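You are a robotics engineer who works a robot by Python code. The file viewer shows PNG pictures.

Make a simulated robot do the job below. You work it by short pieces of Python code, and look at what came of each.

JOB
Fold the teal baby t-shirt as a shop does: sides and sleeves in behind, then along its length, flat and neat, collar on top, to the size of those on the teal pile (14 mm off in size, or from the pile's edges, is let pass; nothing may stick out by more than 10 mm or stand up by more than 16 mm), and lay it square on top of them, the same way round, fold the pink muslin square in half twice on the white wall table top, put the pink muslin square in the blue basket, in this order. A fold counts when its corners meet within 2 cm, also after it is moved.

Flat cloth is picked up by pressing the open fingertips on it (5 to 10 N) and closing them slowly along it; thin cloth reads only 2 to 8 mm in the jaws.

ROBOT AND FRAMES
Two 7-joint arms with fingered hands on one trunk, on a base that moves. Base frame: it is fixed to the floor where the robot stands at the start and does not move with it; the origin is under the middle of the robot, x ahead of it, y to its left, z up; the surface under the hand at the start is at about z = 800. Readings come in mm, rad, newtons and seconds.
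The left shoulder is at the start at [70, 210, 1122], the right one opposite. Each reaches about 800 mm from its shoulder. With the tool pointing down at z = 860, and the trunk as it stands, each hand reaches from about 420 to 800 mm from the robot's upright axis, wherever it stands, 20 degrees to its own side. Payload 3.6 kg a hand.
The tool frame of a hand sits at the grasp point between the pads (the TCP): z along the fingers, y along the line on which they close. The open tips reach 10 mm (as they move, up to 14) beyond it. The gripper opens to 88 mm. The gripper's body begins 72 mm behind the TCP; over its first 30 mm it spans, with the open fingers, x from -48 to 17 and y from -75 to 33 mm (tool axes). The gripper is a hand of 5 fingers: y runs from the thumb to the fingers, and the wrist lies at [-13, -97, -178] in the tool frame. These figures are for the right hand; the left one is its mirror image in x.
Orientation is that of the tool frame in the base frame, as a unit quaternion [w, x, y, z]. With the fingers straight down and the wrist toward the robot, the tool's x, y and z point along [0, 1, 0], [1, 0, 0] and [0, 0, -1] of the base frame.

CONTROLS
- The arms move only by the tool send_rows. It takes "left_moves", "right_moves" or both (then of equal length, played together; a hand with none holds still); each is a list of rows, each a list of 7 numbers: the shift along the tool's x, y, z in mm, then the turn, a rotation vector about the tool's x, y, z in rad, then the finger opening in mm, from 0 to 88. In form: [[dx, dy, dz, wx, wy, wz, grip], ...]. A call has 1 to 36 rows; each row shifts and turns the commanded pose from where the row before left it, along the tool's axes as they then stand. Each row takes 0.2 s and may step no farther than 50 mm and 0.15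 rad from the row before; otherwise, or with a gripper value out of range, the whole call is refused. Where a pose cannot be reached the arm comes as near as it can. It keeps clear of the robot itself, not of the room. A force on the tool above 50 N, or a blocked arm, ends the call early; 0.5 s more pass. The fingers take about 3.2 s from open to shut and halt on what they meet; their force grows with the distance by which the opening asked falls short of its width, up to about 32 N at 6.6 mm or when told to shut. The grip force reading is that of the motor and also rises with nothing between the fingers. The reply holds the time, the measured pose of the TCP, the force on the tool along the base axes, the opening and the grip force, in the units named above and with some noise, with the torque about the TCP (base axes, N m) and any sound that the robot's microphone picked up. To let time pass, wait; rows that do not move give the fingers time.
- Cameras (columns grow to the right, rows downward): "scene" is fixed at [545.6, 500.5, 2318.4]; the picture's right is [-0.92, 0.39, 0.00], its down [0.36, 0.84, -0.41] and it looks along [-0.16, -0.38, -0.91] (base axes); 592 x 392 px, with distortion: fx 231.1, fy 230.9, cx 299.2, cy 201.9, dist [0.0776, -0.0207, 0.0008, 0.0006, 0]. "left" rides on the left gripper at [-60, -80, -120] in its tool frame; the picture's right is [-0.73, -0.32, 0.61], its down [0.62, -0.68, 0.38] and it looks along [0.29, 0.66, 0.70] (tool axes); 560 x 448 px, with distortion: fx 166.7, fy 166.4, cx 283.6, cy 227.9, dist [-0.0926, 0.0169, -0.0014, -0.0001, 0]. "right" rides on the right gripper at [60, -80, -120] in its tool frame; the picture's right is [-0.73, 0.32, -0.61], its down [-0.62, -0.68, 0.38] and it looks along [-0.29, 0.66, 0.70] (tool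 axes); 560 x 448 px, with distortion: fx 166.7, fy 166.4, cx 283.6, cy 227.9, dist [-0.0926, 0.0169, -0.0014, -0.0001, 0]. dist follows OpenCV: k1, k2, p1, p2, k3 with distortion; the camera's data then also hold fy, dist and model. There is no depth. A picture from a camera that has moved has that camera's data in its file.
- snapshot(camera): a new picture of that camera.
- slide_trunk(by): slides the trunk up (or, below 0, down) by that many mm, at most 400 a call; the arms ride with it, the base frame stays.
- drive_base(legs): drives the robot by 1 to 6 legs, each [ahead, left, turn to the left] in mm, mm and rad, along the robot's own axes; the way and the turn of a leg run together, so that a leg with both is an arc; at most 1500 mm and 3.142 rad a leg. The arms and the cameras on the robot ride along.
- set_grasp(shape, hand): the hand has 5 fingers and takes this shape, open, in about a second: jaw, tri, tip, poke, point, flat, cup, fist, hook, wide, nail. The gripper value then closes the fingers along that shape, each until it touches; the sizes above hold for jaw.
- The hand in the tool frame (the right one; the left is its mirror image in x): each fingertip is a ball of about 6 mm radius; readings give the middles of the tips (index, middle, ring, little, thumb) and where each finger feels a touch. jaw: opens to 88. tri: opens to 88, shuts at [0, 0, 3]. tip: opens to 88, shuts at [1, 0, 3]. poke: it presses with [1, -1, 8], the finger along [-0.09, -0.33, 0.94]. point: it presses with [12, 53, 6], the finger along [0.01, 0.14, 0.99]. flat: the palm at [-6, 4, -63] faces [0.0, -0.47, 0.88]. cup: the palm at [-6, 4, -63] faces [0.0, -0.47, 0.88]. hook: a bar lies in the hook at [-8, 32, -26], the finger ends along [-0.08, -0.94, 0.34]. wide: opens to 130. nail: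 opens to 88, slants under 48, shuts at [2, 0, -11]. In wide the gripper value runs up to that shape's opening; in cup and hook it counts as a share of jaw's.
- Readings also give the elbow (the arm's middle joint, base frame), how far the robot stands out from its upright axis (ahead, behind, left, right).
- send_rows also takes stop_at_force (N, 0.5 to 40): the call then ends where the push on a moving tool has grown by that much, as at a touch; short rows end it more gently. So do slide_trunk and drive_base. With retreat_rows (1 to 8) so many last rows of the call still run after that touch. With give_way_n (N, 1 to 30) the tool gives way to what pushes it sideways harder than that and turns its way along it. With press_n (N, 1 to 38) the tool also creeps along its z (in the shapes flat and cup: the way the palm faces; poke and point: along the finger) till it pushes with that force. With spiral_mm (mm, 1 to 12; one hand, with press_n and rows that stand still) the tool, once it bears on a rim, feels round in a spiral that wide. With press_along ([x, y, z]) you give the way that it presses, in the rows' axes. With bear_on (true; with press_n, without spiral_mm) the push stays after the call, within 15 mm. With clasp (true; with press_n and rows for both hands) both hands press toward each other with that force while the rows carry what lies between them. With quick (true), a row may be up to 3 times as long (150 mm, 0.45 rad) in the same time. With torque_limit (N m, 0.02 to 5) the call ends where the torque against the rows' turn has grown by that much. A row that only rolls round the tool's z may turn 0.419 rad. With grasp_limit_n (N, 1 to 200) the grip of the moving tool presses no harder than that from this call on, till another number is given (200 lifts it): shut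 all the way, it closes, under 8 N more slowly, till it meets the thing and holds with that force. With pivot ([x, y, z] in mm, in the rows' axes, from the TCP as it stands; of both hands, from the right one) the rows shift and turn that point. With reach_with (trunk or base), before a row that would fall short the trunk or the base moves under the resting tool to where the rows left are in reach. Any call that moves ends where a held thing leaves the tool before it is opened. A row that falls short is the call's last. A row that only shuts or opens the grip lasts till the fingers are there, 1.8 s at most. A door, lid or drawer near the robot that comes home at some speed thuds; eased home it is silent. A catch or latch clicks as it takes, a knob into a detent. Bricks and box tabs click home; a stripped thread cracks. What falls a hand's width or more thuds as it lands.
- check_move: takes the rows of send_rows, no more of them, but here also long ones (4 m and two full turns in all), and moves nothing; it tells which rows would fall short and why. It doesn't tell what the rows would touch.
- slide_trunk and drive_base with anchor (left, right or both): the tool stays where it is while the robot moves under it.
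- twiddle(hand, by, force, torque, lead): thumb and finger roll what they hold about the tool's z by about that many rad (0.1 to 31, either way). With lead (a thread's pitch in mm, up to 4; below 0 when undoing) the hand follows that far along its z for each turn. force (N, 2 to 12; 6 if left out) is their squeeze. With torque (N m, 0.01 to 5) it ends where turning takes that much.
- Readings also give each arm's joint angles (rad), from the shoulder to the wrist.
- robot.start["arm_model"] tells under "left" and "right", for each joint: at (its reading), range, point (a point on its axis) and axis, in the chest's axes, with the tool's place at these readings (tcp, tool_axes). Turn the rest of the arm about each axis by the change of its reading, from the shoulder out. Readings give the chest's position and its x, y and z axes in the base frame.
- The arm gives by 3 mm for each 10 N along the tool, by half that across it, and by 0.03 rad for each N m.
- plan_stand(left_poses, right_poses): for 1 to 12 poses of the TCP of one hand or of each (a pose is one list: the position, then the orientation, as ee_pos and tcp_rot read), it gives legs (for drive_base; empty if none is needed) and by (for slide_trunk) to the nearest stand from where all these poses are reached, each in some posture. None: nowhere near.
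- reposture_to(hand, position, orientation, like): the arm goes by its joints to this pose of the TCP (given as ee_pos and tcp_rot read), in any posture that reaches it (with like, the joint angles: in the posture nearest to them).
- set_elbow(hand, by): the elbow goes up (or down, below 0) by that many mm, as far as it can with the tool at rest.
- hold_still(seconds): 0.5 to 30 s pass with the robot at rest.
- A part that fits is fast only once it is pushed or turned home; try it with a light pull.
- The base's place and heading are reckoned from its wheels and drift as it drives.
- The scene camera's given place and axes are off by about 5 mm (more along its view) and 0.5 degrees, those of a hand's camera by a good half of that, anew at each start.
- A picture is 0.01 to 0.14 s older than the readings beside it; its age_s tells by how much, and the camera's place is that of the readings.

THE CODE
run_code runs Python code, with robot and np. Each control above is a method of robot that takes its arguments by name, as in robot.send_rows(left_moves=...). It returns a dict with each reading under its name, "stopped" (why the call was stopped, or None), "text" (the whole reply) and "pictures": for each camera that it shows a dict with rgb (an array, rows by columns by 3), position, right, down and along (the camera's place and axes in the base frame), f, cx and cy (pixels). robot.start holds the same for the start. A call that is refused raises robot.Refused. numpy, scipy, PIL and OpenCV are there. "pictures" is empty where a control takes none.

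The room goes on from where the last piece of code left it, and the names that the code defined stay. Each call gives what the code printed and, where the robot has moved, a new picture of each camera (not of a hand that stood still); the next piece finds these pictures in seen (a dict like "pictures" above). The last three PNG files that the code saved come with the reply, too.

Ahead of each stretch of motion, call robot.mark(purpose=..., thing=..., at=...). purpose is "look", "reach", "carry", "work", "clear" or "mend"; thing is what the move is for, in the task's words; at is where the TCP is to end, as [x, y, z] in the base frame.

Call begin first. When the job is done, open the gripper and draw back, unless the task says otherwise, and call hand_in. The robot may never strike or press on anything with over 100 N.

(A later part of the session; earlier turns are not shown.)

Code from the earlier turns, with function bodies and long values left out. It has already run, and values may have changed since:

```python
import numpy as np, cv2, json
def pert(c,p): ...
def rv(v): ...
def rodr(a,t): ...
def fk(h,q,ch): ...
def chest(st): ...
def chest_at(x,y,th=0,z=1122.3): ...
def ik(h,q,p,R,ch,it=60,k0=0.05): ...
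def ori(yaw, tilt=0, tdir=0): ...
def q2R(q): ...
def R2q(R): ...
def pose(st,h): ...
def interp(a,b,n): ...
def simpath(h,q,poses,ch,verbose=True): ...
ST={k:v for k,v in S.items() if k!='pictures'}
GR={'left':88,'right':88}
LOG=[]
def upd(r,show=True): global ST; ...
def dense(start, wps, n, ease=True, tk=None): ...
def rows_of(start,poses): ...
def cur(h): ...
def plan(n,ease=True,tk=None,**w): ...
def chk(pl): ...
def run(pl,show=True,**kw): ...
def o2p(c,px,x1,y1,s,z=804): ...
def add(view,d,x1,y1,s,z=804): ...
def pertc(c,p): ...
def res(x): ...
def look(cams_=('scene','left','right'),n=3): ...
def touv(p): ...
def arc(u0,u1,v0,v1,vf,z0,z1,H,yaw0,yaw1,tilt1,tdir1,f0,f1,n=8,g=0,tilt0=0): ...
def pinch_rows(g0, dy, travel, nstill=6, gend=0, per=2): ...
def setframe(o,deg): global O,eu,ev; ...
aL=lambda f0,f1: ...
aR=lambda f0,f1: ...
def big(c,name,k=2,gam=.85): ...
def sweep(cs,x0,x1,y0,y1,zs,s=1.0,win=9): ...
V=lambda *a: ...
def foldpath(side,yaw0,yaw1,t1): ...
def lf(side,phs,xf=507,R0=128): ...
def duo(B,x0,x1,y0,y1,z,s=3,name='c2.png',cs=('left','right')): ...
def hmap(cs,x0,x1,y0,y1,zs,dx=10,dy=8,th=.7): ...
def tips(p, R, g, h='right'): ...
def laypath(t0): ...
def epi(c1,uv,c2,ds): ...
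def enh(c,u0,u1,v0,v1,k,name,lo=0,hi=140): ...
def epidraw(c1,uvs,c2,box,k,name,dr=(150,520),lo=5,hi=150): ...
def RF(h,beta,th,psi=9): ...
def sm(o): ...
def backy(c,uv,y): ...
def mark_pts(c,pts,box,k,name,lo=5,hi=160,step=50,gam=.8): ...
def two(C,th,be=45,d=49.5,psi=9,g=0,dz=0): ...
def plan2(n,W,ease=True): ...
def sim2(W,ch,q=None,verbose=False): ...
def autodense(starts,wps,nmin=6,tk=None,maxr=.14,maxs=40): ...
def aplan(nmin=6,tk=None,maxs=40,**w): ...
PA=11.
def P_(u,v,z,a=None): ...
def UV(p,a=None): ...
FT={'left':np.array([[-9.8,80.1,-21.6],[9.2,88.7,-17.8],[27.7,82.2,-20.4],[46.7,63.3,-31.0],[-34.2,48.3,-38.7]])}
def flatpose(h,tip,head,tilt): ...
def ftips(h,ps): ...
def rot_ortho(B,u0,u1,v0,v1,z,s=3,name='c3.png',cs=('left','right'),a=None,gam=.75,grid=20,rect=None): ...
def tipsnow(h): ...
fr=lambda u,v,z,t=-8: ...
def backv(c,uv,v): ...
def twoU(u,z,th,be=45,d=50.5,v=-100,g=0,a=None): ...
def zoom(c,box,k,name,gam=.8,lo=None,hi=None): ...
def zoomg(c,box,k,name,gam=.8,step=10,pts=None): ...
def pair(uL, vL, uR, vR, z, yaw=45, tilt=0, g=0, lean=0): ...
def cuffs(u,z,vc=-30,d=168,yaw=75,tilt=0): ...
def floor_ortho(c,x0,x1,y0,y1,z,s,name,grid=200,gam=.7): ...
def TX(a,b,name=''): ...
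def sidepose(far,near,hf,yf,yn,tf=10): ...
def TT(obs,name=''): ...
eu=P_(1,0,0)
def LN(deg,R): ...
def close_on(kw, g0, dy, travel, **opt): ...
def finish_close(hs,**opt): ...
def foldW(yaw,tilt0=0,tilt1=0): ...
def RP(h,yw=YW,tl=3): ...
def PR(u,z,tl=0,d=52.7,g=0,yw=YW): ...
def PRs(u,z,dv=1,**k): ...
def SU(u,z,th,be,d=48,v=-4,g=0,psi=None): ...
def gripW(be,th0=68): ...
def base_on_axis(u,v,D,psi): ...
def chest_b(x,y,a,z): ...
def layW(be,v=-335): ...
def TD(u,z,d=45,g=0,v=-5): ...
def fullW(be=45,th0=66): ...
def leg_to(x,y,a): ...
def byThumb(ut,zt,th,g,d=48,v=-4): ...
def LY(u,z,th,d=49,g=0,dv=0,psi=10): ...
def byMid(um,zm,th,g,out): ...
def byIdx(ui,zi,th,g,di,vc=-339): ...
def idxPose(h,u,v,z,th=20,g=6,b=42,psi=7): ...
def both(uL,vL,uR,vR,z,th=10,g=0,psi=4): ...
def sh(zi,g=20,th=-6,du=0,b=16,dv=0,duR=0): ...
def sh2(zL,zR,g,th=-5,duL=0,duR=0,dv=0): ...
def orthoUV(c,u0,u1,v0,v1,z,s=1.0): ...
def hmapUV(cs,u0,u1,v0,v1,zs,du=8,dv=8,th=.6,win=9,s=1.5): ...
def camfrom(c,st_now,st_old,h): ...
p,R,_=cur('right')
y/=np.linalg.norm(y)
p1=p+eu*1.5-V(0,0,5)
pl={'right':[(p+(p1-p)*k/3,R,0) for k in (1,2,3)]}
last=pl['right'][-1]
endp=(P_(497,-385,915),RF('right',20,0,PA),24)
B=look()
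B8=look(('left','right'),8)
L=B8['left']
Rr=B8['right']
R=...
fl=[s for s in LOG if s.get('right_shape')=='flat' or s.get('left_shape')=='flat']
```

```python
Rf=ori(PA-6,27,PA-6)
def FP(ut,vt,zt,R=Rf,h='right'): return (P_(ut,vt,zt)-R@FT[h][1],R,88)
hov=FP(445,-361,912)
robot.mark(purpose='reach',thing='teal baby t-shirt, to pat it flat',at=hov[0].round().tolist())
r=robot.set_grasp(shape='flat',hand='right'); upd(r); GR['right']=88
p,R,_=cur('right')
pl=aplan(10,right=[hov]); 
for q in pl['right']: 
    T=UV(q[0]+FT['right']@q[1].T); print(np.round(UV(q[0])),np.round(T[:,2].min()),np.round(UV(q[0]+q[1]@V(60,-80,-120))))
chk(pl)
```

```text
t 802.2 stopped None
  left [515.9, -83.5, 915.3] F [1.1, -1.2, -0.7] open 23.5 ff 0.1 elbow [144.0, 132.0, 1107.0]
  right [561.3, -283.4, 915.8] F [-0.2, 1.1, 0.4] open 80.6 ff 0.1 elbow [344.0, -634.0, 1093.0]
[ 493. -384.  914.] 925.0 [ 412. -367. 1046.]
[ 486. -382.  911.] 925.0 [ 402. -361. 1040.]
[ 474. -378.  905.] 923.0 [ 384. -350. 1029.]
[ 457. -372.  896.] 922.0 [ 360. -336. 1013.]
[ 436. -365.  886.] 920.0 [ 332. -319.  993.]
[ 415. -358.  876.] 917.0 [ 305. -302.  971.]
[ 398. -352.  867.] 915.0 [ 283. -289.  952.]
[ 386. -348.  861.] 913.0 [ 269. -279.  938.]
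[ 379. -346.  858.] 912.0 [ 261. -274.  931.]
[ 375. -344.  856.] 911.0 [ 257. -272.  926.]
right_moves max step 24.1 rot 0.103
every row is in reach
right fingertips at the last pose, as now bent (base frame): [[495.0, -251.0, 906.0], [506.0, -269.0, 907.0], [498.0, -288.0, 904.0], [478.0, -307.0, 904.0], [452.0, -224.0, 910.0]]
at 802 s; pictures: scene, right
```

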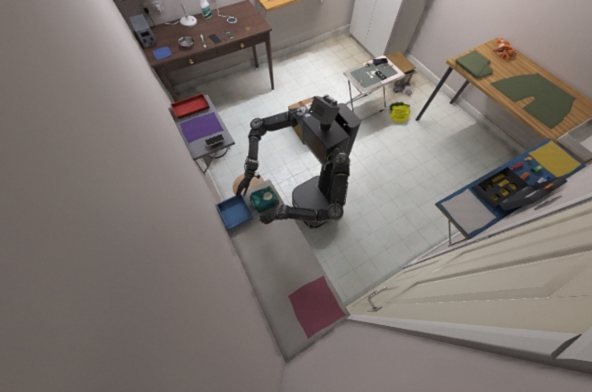

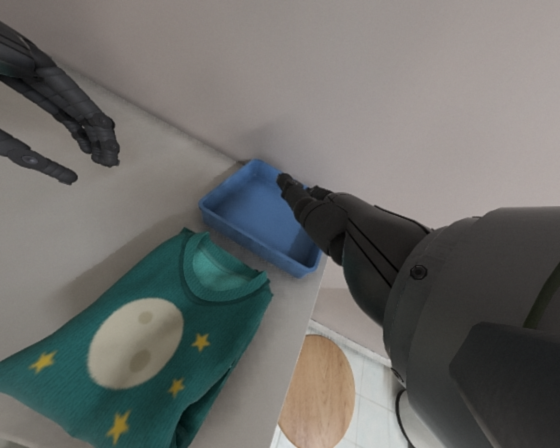

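```python
Rh=ori(PA-6,17,PA-6)
hov=FP(452,-365,922,Rh)
pl=aplan(9,right=[hov]); chk(pl)
r=run(pl)
B=look(); L=B['left']; Rr=B['right']
print(tipsnow('right'),UV(np.array(Rr['position'])))
big(Rr,'c2.png'); big(L,'c1.png')
```

```text
right_moves max step 25.8 rot 0.092
every row is in reach
right fingertips at the last pose, as now bent (base frame): [[502.0, -253.0, 918.0], [513.0, -271.0, 918.0], [505.0, -290.0, 916.0], [485.0, -310.0, 920.0], [460.0, -227.0, 929.0]]
t 804.5 stopped None
  left [515.7, -82.9, 915.0] F [1.1, -1.1, -0.3] open 23.5 ff 0.0 elbow [145.0, 132.0, 1110.0]
  right [432.9, -269.8, 878.3] F [0.1, 0.1, 0.4] open 0.0 ff 0.0 elbow [363.0, -497.0, 1220.0]
  err right [-0.3  0.  -0.7] deg 0.2
[[443.4, -345.9, 917.9], [451.5, -364.7, 919.9], [443.1, -382.6, 920.8], [419.7, -399.0, 925.7], [411.3, -317.4, 930.3]] [ 268.9 -276.2  969.4]
at 805 s; pictures: scene, right, c2.png, c1.png
```

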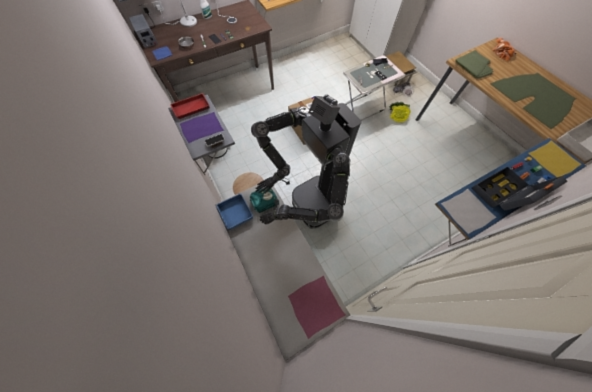

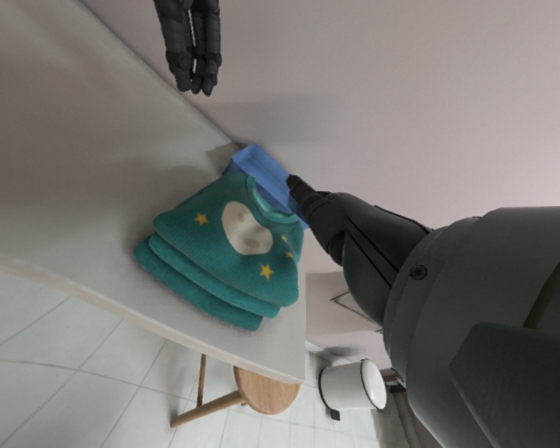

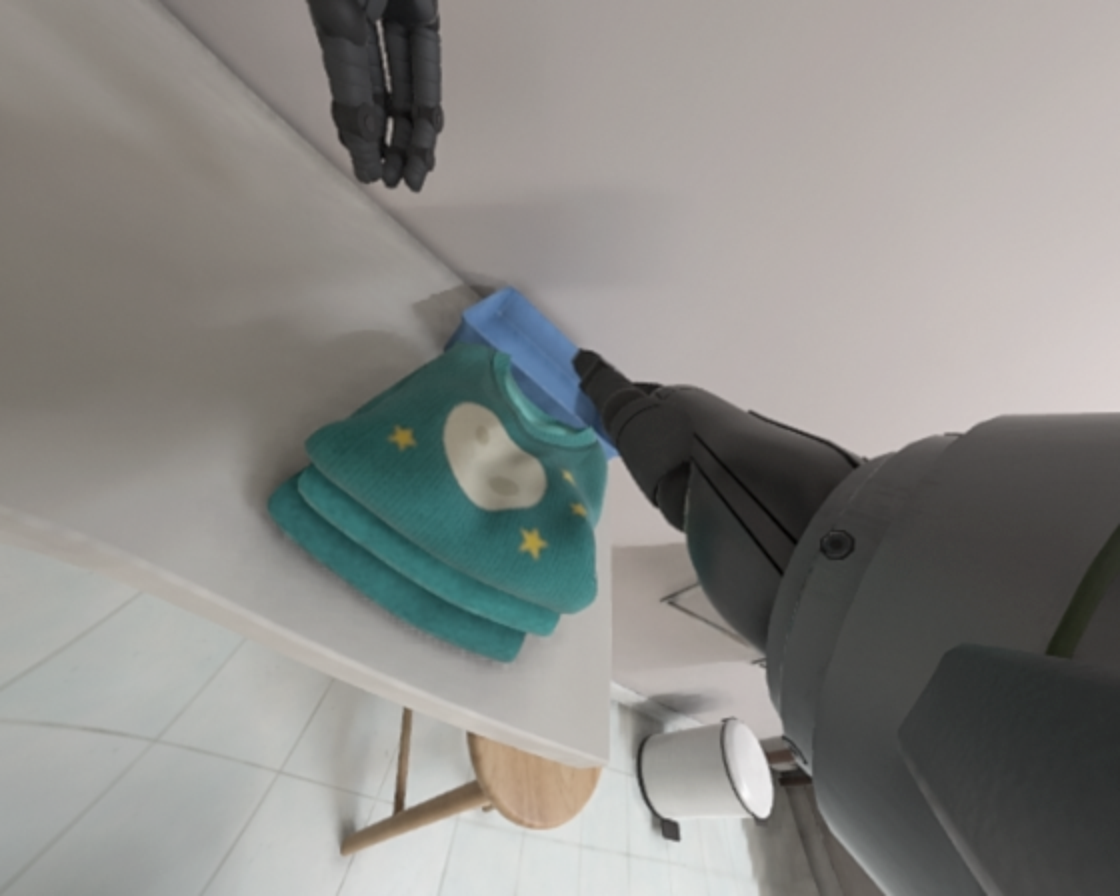

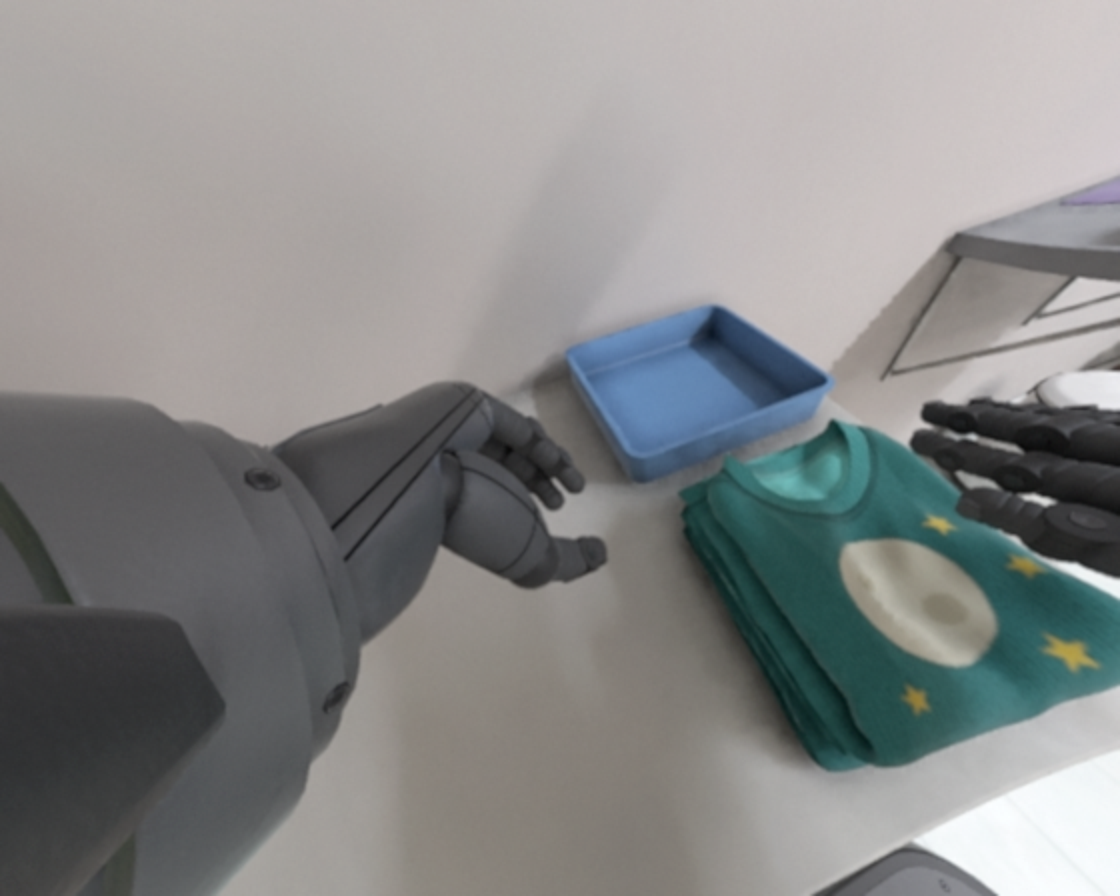

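```python
B9=look(('left','right'),8); R9=B9['right']
zoomg(R9,(120,160,320,345),6,'c2.png')
hmapUV([B8['right'],R9],330,420,-400,-240,np.arange(842,892,.5),du=6,th=.55)
hmapUV([B8['left'],R9],330,420,-400,-240,np.arange(842,892,.5),du=6,th=.55)
rot_ortho({'a':R9,'b':R9,'c':R9},320,420,-410,-230,[812,832,857],s=2.5,name='c3.png',cs=('a','b','c'))
```

```text
-242 -250 -258 -266 -274 -282 -290 -298 -306 -314 -322 -330 -338 -346 -354 -362 -370 -378 -386 -394
418   55   56   56   57   66   70   70   70   63   62    .    .    .    .   72   72    .   73    .   60
412   54   56   56    .   70   72   71   64   63   62    .    .   69   70   73   72    .   74    .   60
406   52   53   53    .   72   74   73   64   62   62   63   69   70   71   73    .    .    .    .   59
400   52   52   52   43   73   74   74    .   62   62   64   71   71   71   72    .    .    .    .    .
394   54   54   53   44   73   73   73    .    .   62   64   72   72   72    .    .    .    .    .   61
388   55   55   55    .   73   73   72   71    .   63   64   71   73   73   79   80    .    .    .   62
382   55   56   56    .    .   72   71   70   68   65   68   69   73   73   80   51    .    .    .   63
376   49   56   56    .   73   72   70   69   67   65   68   69   69   74   81    .    .    .    .    .
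370   48   49    .    .   73   73   70   69   67   65   66   69   71   75   48    .    .    .    .    .
364    .    .    .    .    .    .    .   68   66   65   66    .   74    .   48    .    .    .    .    .
358    .    .    .   54    .    .    .   85   83    .    .    .    .    .    .   49    .   91    .    .
352    .    .   53   55   56   58   59   85   82    .    .   53   52   51   50   50    .    .    .    .
346    .    .   43   44    .   59   59   59   82   55   54   53   52   51   50   50   49    .    .    .
340    .    .   43   44   46   47   59   59   43   55   54   53   52   51   51   50    .    .    .    .
334    .    .    .   45   46   47   59   59   43   42   54   53   52    .    .    .    .    .    .    .
    -242 -250 -258 -266 -274 -282 -290 -298 -306 -314 -322 -330 -338 -346 -354 -362 -370 -378 -386 -394
418    .   55   56   56   71   71   71   71    .   42   54    .   67   67   72   72   72   70   67   67
412    .   56   56   56   72   72   71    .   65    .   56    .   68   68   72   72   73   70   67   64
406    .   56   56   56   72   72   72    .    .    .    .   69   68   69   73   73    .    .   66   65
400    .   57   57    .   72   72   72    .    .    .   50   72   71   72   69    .    .    .   66   65
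394    .   57   57    .   73   72   72   66    .    .   63   71   71   72   79    .    .    .   65   54
388    .   58   58    .   73   71   71   68    .   62   64   71   71   71   79    .    .   69   65   54
382    .    .   59   73   73   72   71   69   67   65   70   71   71   71   80   80   80   74   86   87
376    .    .    .   73   73   73   70   69   67   65   70   71   71   71   80   80   77   85   86   86
370    .    .    .   72   73   73   70   68   66   65    .   70   71   74    .    .    .   85   85   86
364    .    .    .   72   72   72   69   68   66   65   66   70   73    .    .    .    .    .   85   86
358    .    .    .    .   72    .    .    .   66   65   66    .    .    .    .    .    .    .    .    .
352   54    .    .    .    .    .    .    .   87   89   90    .    .    .    .    .    .    .    .    .
346    .    .    .    .    .   45   45   45   87   88   47    .   61   59   58   57    .    .    .    .
340    .    .    .   62   62   61   60   60   59   87    .    .   61   59   58   57    .    .    .    .
334    .    .   42   80   48   61   60   59   59    .    .    .    .   48   46    .    .    .    .    .
at 805 s; pictures: c2.png, c3.png
```

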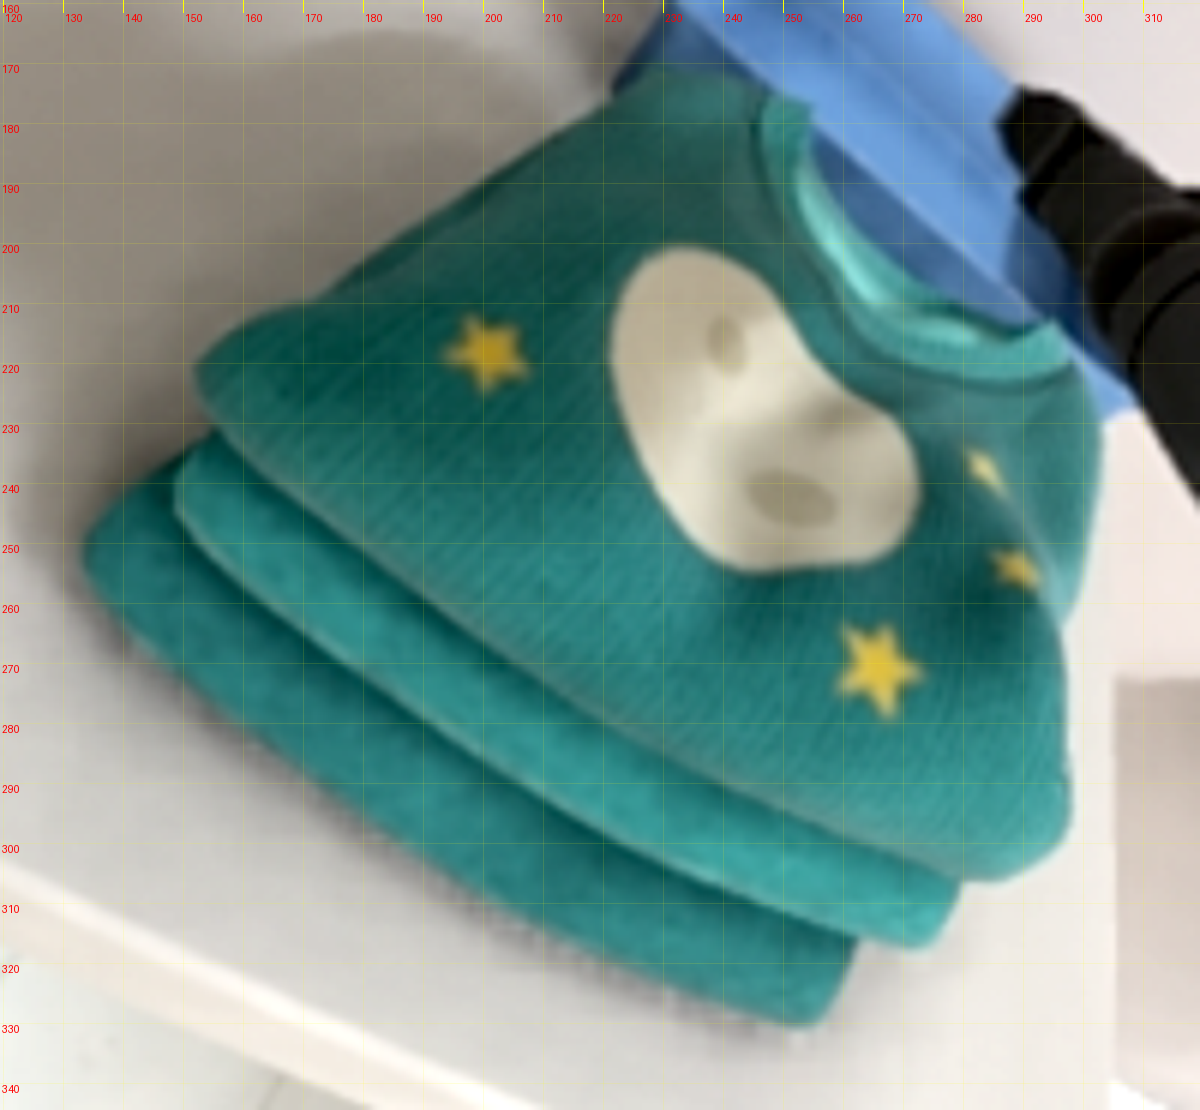

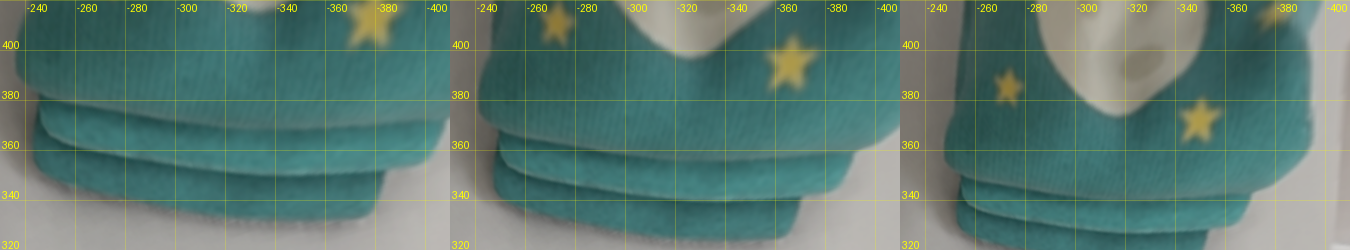

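```python
Rf=ori(PA-6,28,PA-6)
tg=FP(458,-371,897,Rf)
pl=aplan(6,right=[tg]); chk(pl)
robot.mark(purpose='work',thing='teal baby t-shirt, pat flat',at=(tg[0]-V(0,0,25)).round().tolist())
r=run(pl)
r=robot.send_rows(right_moves=[[0,0,0,0,0,0,88]]*12,press_n=6); upd(r)
print(tipsnow('right'),ST['right_mean force'],r.get('right_touch'))
B=look(); L=B['left']; Rr=B['right']
zoomg(Rr,(60,100,330,345),4,'c2.png'); zoomg(L,(330,195,560,400),5,'c1.png')
```

```text
right_moves max step 11.5 rot 0.052
right hand would fall short: row 5 (row 5: joint 3, 6 at its end (1 is at the shoulder); short by 6.0 mm and 0.035 rad; another posture of the arm reaches the last pose; with reach_with the robot looks for a place from which the rows are in reach)
right fingertips at the last pose, as now bent (base frame): [[510.0, -259.0, 892.0], [522.0, -276.0, 896.0], [516.0, -295.0, 896.0], [496.0, -315.0, 896.0], [471.0, -237.0, 898.0]]
t 806.0 stopped None
  left [515.8, -83.3, 915.3] F [0.9, -0.9, -0.6] open 23.5 ff 0.0 elbow [145.0, 132.0, 1109.0]
  right [447.6, -272.1, 848.6] F [-0.6, -0.3, 0.3] open 0.0 ff 0.0 elbow [347.0, -435.0, 1221.0]
  err right [-2.3  1.6  9. ] deg 2.6
t 807.8 stopped None
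  left [515.7, -83.0, 915.1] F [1.1, -0.8, -0.8] open 23.5 ff 0.2 elbow [145.0, 132.0, 1109.0]
  right [448.2, -270.8, 837.2] F [-0.1, 0.2, 0.0] open 0.0 ff 0.0 elbow [349.0, -434.0, 1210.0]
[[451.9, -348.7, 886.3], [459.8, -367.3, 889.6], [451.4, -385.3, 889.6], [427.8, -401.9, 891.3], [418.2, -320.3, 893.6]] [-0.21, 0.48, 0.32] None
at 808 s; pictures: scene, right, c2.png, c1.png
```

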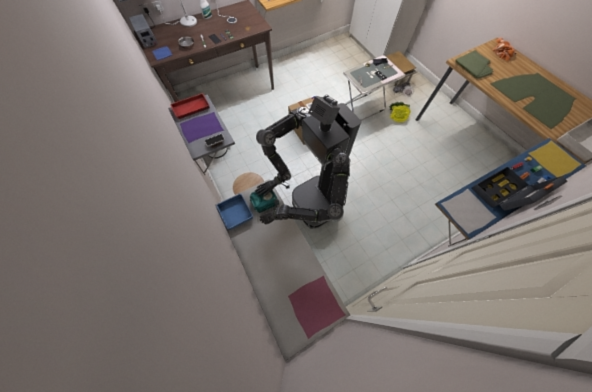

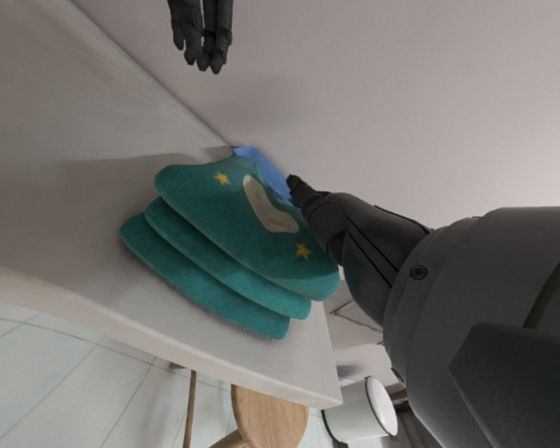

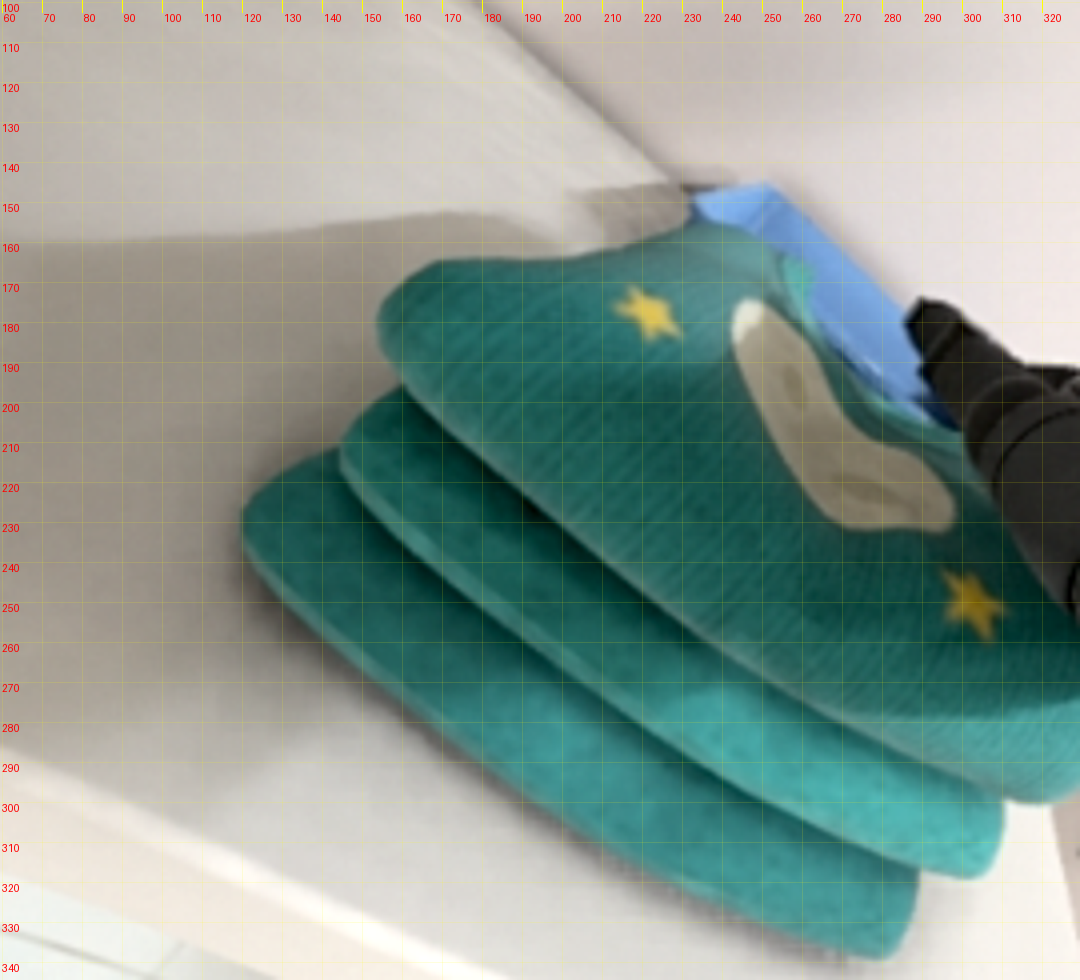

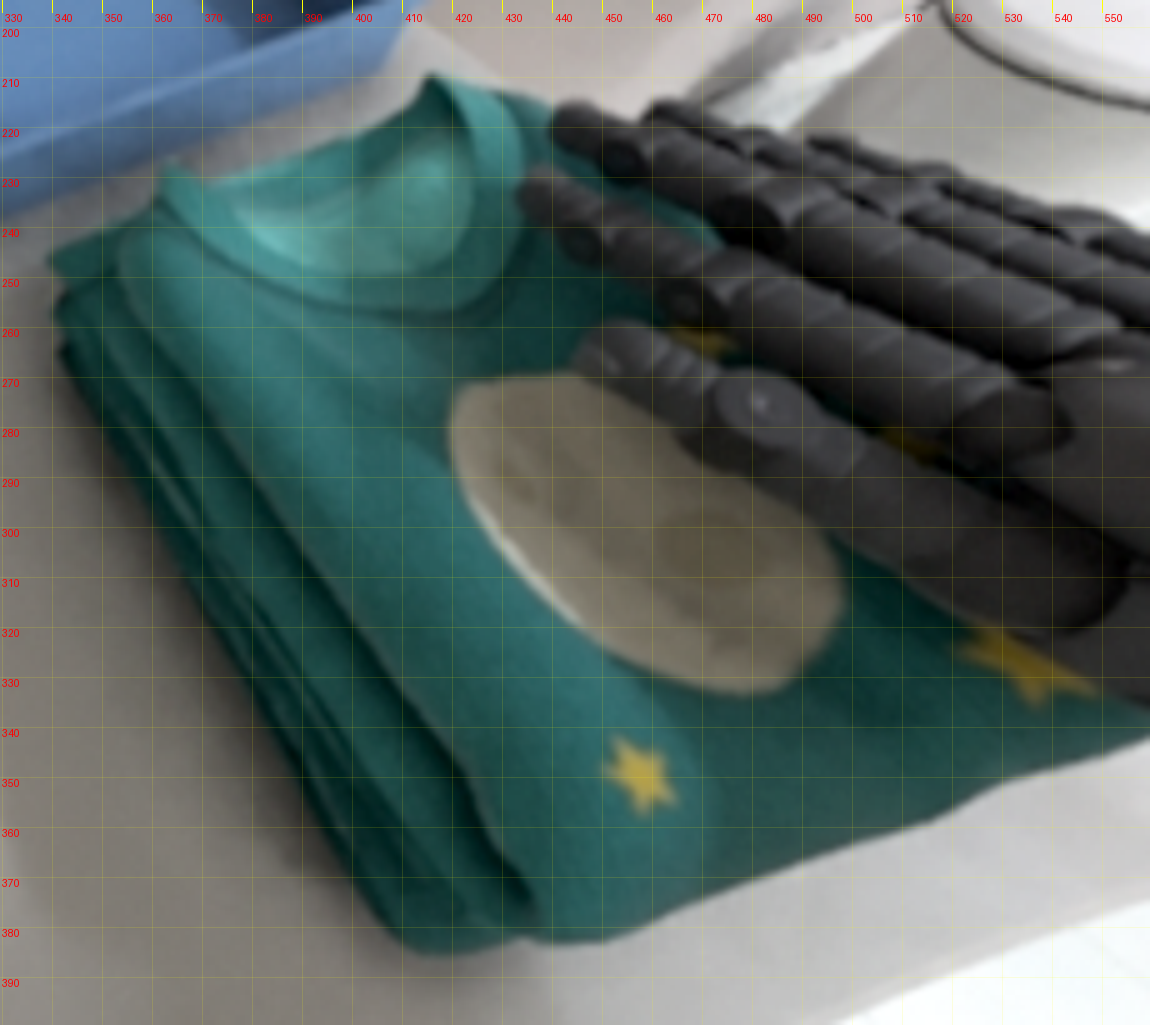

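```python
r=robot.slide_trunk(by=-28,stop_at_force=6); upd(r)
print(tipsnow('right'),r['text'][:300],ST['chest position'])
B=look(); L=B['left']; Rr=B['right']
zoomg(Rr,(60,100,360,365),4,'c2.png'); zoomg(L,(330,175,560,400),5,'c1.png')
```

```text
t 810.5 stopped None
  left [515.3, -83.3, 886.9] F [0.9, -0.5, -0.5] open 23.5 ff 0.0 elbow [144.0, 131.0, 1079.0]
  right [448.0, -271.2, 809.3] F [-0.4, 0.0, 1.6] open 0.0 ff 0.1 elbow [350.0, -438.0, 1179.0]
[[452.6, -349.8, 860.1], [459.5, -367.7, 861.7], [451.2, -385.6, 861.7], [427.5, -402.2, 863.4], [417.9, -320.7, 865.7]] t: 810.5
left_ee_pos: [515.3, -83.3, 886.9]
left_tcp_rot: [0.195, 0.635, 0.728, -0.17]
left_contact_force: [0.9, -0.5, -0.5]
left_ft_torque: [0.08, 0.08, 0.0]
left_opening: 23.5
left_finger_force: 0.0
left_shape: jaw
left_fingertips: [[-5.3, 17.2, 2.2], [8.5, 18.1, 2.2], [22.8, 18.4, 1.1], [36.4, 18 [-40.9, -343.0, 1147.2]
at 812 s; pictures: scene, right, left, c2.png, c1.png
```

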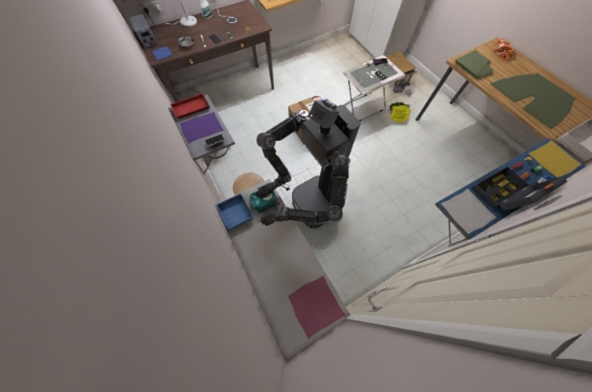

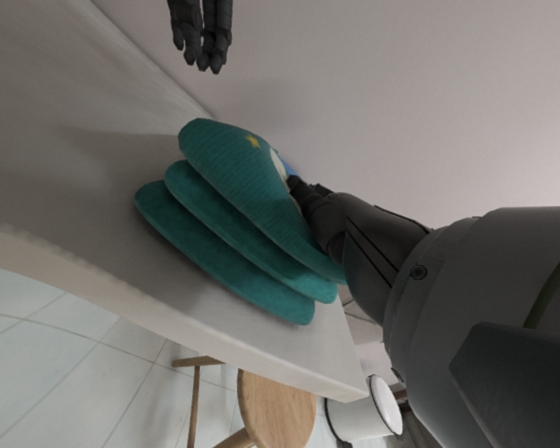

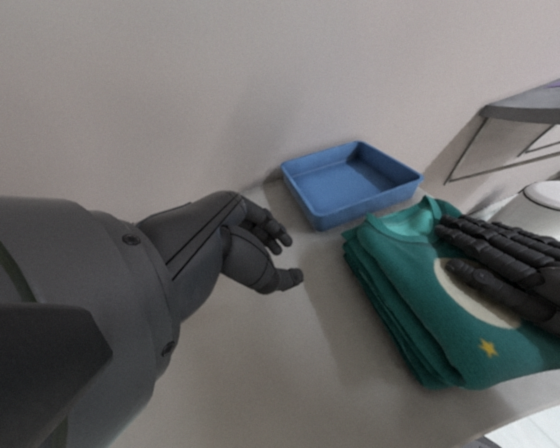

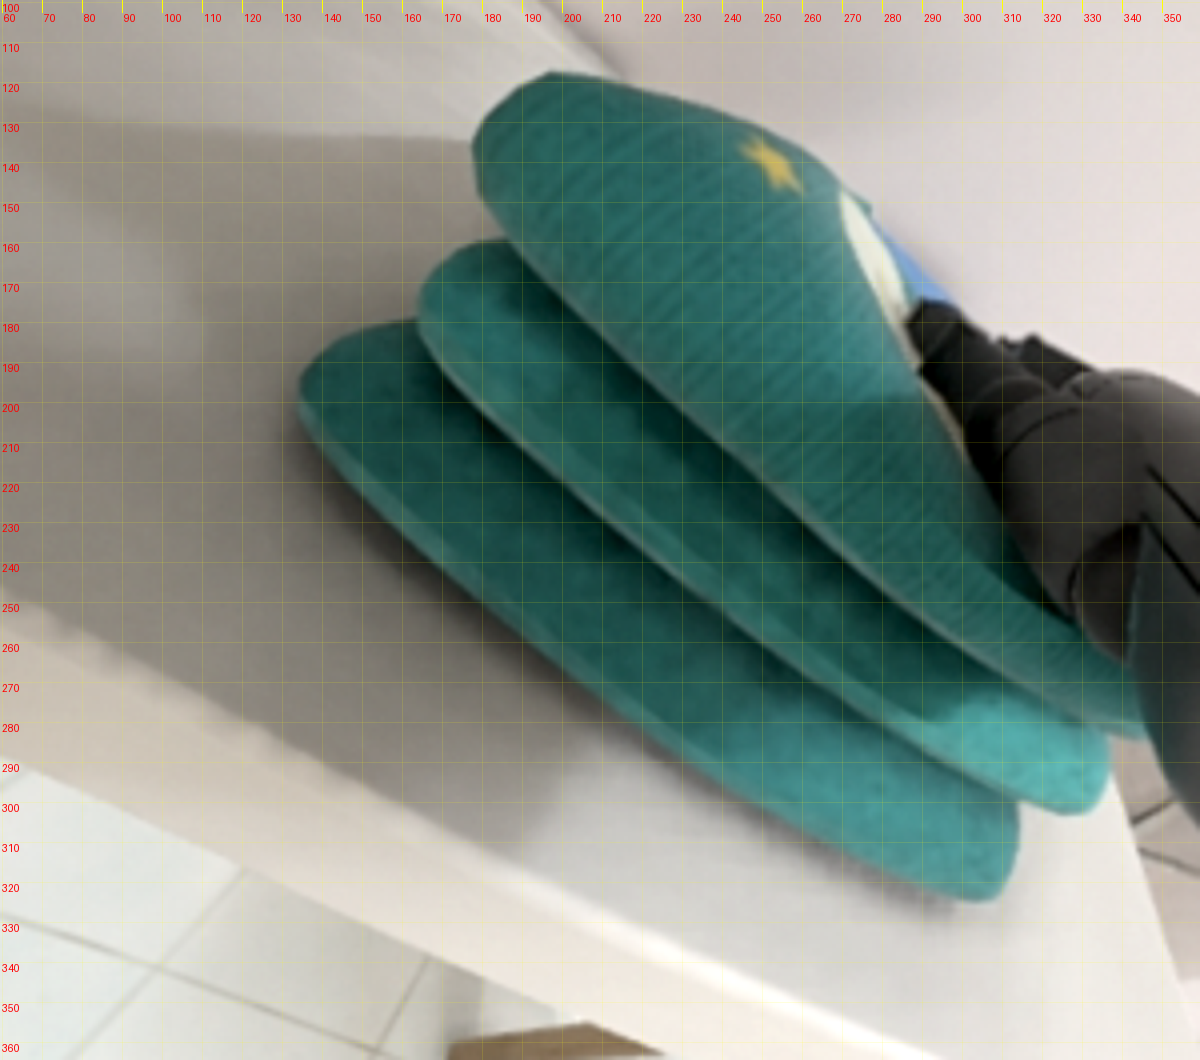

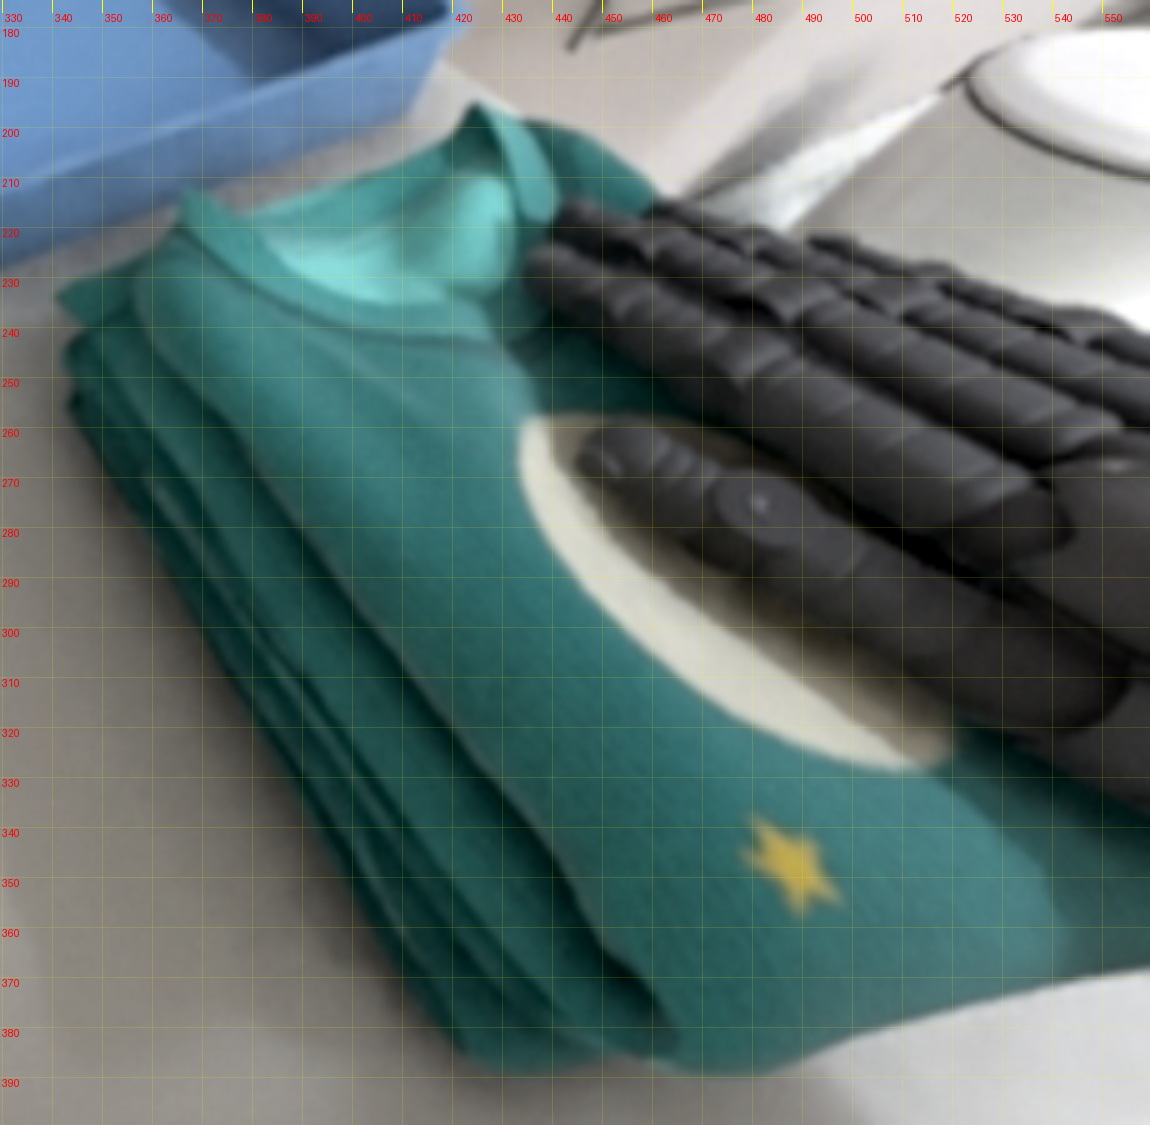

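```python
r=robot.slide_trunk(by=-5,stop_at_force=6); upd(r)
r=robot.hold_still(seconds=1.0); upd(r)
robot.mark(purpose='clear',thing='teal baby t-shirt',at=[448,-271,880])
r=robot.slide_trunk(by=75); upd(r)
B=look(n=6); L=B['left']; Rr=B['right']
zoomg(Rr,(110,150,330,345),5,'c2.png'); zoomg(L,(320,195,560,400),5,'c1.png')
hmapUV([L,Rr],340,520,-410,-250,np.arange(842,890,.5),du=8,th=.55)
```

```text
t 815.4 stopped None
  left [515.3, -82.9, 882.2] F [1.2, -0.9, -0.3] open 23.5 ff 0.1 elbow [144.0, 132.0, 1075.0]
  right [447.8, -270.8, 805.4] F [0.0, -0.7, 2.8] open 80.6 ff 0.1 elbow [350.0, -438.0, 1175.0]
t 816.5 stopped None
  left [515.4, -83.2, 882.3] F [1.1, -0.9, -0.3] open 23.5 ff 0.0 elbow [145.0, 131.0, 1074.0]
  right [447.7, -270.8, 805.2] F [0.0, -0.6, 2.9] open 80.6 ff 0.0 elbow [350.0, -437.0, 1175.0]
t 818.3 stopped None
  left [515.4, -82.6, 956.4] F [1.2, -0.5, -0.9] open 23.5 ff 0.1 elbow [144.0, 132.0, 1149.0]
  right [448.1, -270.4, 878.9] F [-0.7, 0.3, -0.3] open 0.0 ff 0.0 elbow [350.0, -437.0, 1250.0]
    -252 -260 -268 -276 -284 -292 -300 -308 -316 -324 -332 -340 -348 -356 -364 -372 -380 -388 -396 -404
518    .    .    .   62    .    .    .    .   66   69   69   66    .    .    .   72   67    .   59    .
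510    .    .   62   62   62   48   63    .   65    .   45   63   63    .    .    .    .   44   44   67
502    .    .    .    .   62   62   64   64   64   65    .   62   62   63    .    .    .    .   45   44
494    .    .   59   81   63   63   60   58   56   56    .   48    .    .    .   63   63   46   46    .
486   77   58   59   82   65   65   63   60    .   52   49   67   66    .   63   63   64   63    .   54
478    .    .    .   85   66   65   63   61   60    .    .    .   67   59   59   64   63   63    .   55
470    .   53    .    .   65   63   62   61   60   60    .    .   58   59   51   63   63   63   62   55
462    .   52    .    .   65   63   62    .    .   60    .   51   52   52   62   62   63   63   59   59
454    .   52    .    .   66   63    .    .   49   49   59   59   60   61   61   62   63   63   61   50
446    .   53    .    .   68   67    .   86   86   61   59   59   60   61   61   62   64   64   64   50
438   51   53    .    .   69   69    .    .   86   60   60   60   60    .    .    .   75   69   67   49
430   53   54    .    .   70   69    .   85   85   59   60   62    .   66    .    .    .    .    .    .
422   54   55    .   71   71   70    .    .   60   59    .   64   67   67   67    .    .    .    .    .
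414   55   55    .   72   71   71    .   61   60   60    .   65   67   68   68    .    .    .    .    .
406   55    .    .   72   72   71   61   60   60   60   65   66   67   69    .    .    .    .    .    .
398   55    .    .   71   71   69   60   59   59   60   67   68   68    .    .    .    .    .    .    .
390   56    .    .   70   70   69   64   62   59   60   66   68   68   74    .    .    .    .    .    .
382   56    .    .   73   71   70   68   66   61   62   64   65   67   74    .    .    .    .    .    .
374    .    .   72   72   71   69   68   66   63   62   63   64   65   74    .    .    .    .    .    .
366    .    .   71   72   72   69   67   65   63   62   63   64   67   73   72   71    .    .    .    .
358    .    .    .    .    .    .   66   65   63   62   64   65   67    .   73   72    .    .    .   89
350    .    .   47   46   46   46   45    .    .    .   64   64   66    .    .   62    .    .    .    .
342    .    .   47   46   46   46   45   45   45    .    .    .   64   68    .   61   62   70   66    .
at 818 s; pictures: scene, right, left, c2.png, c1.png
```

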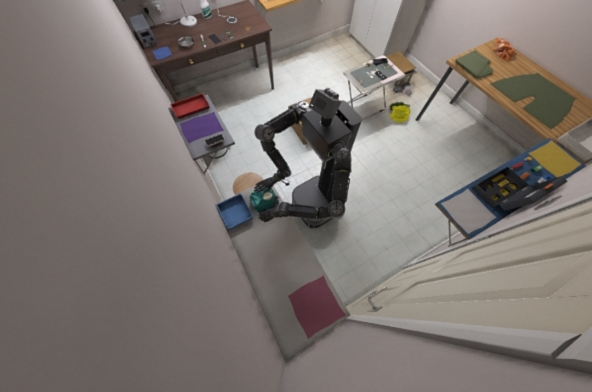

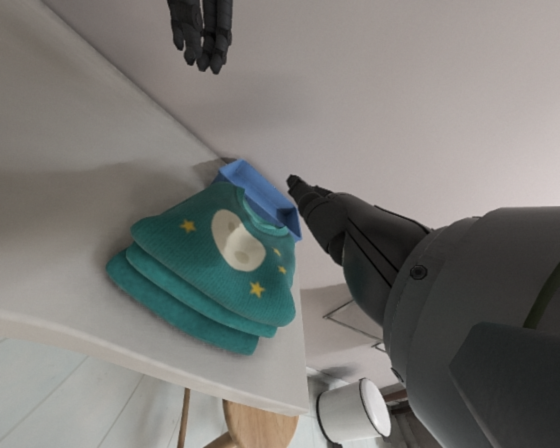

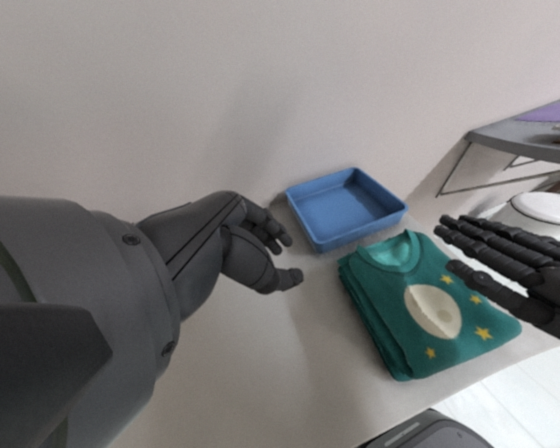

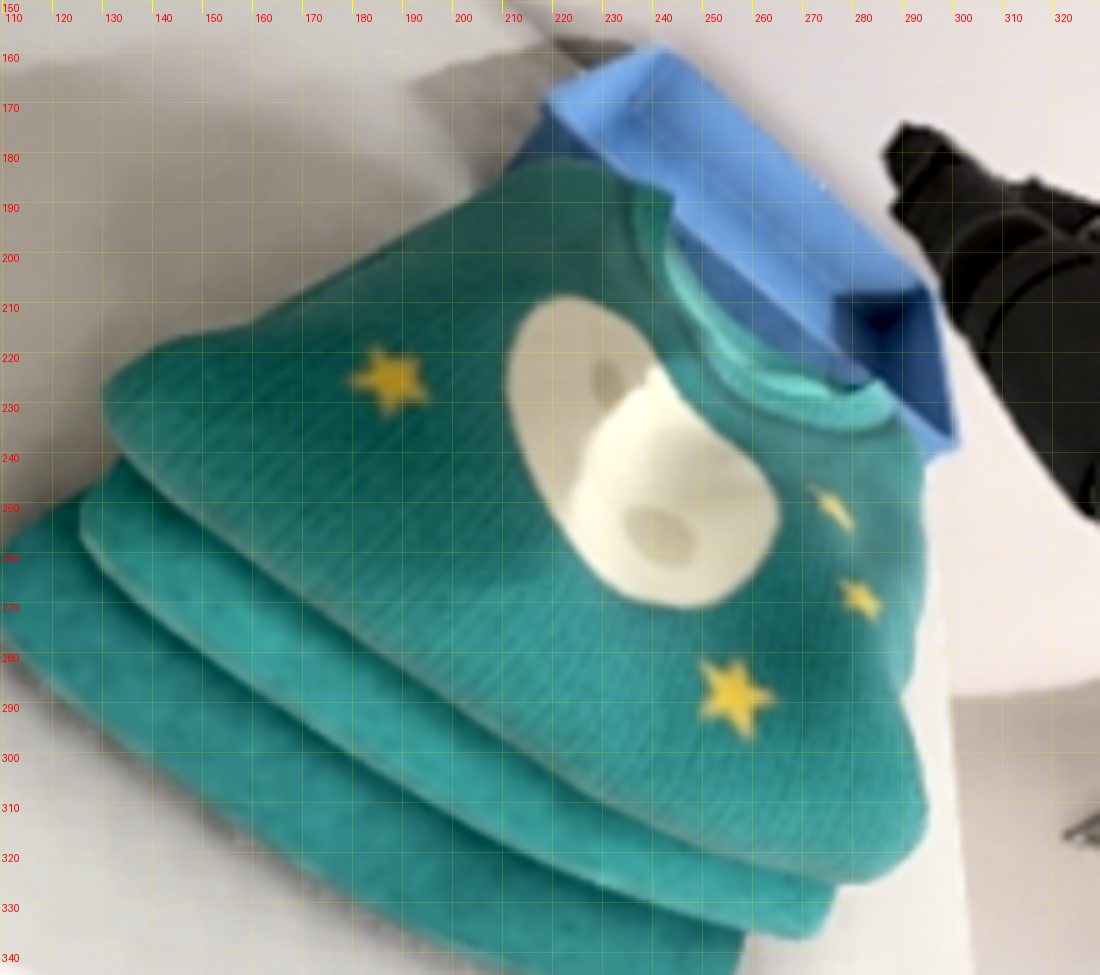

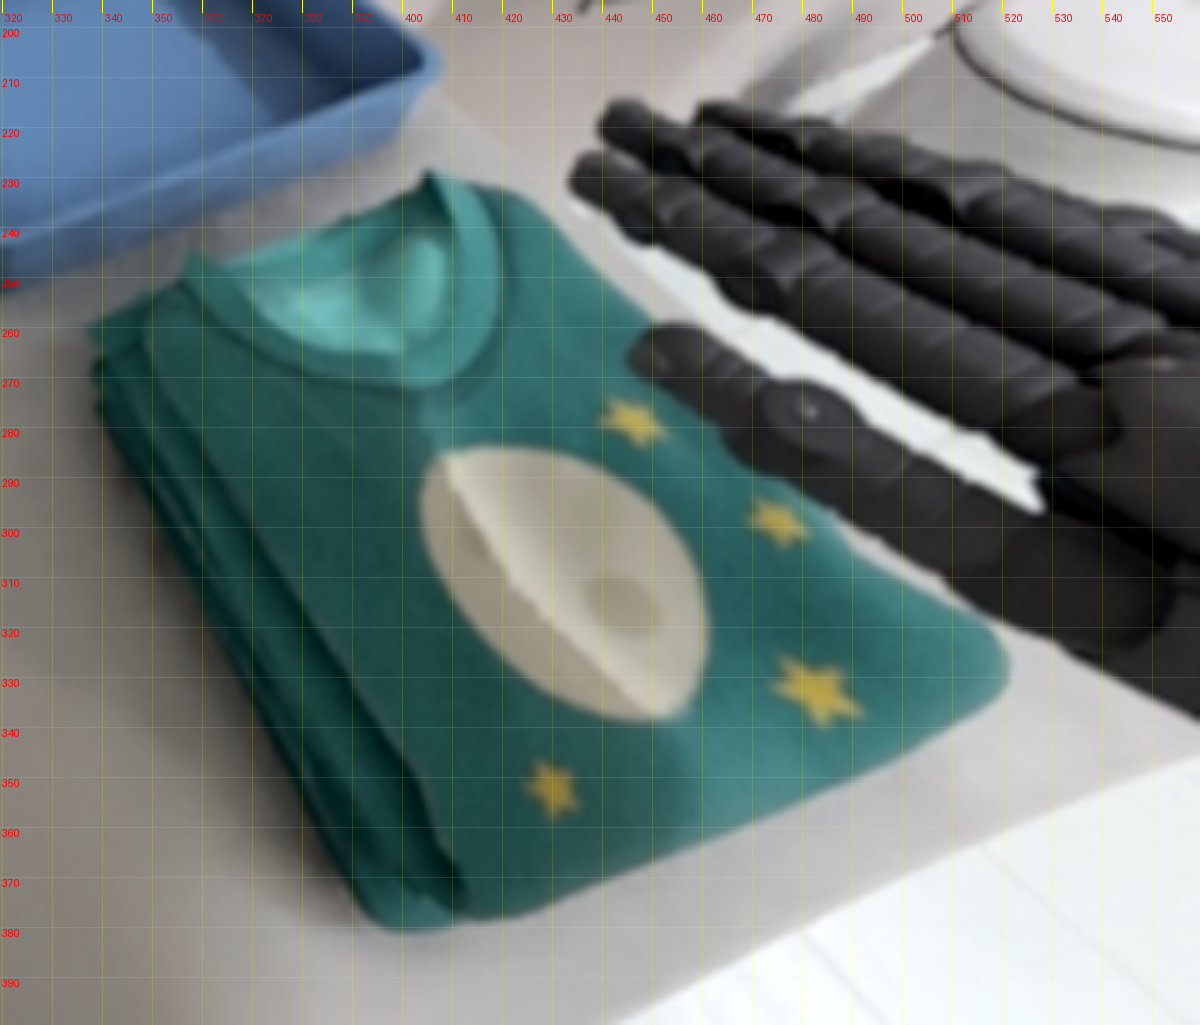

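```python
TT([(L,(446,278.5)),(Rr,(276,251))],'star1')
TT([(L,(475,299)),(Rr,(281.5,269.3))],'star2')
TT([(L,(483,332.5)),(Rr,(256.5,288.5))],'star3')
TT([(L,(430,352.3)),(Rr,(187.3,225.3))],'star4')
TT([(L,(444,315.7)),(Rr,(241.5,257))],'crater big')
TT([(L,(358,243.5)),(Rr,(244,188))],'neck L')
TT([(L,(405,229)),(Rr,(285.5,225.5))],'neck R')
BP=B
rot_ortho(B,320,550,-430,-230,[858,858],s=3,name='c3.png')
print(ST['robot x, y, heading'],ST['right_joint angles'])
```

```text
star1 [ 415. -358.  868.] [[-0.1, 0.1], [0.2, 0.0]]
star2 [ 383. -359.  874.] [[-0.1, 0.0], [0.1, 0.0]]
star3 [ 356. -340.  865.] [[-0.1, 0.0], [0.1, -0.0]]
star4 [ 368. -274.  872.] [[-0.0, 0.0], [0.1, 0.0]]
crater big [ 385. -323.  860.] [[0.1, -0.1], [-0.2, -0.0]]
neck L [ 516. -297.  865.] [[-0.1, 0.1], [0.1, 0.0]]
neck R [ 502. -382.  864.] [[0.4, -0.3], [-0.5, -0.0]]
[-45.1, -340.9, 0.173] [1.768, -0.115, -2.56, 1.92, 0.504, -1.421, 2.667]
at 818 s; pictures: c3.png
```

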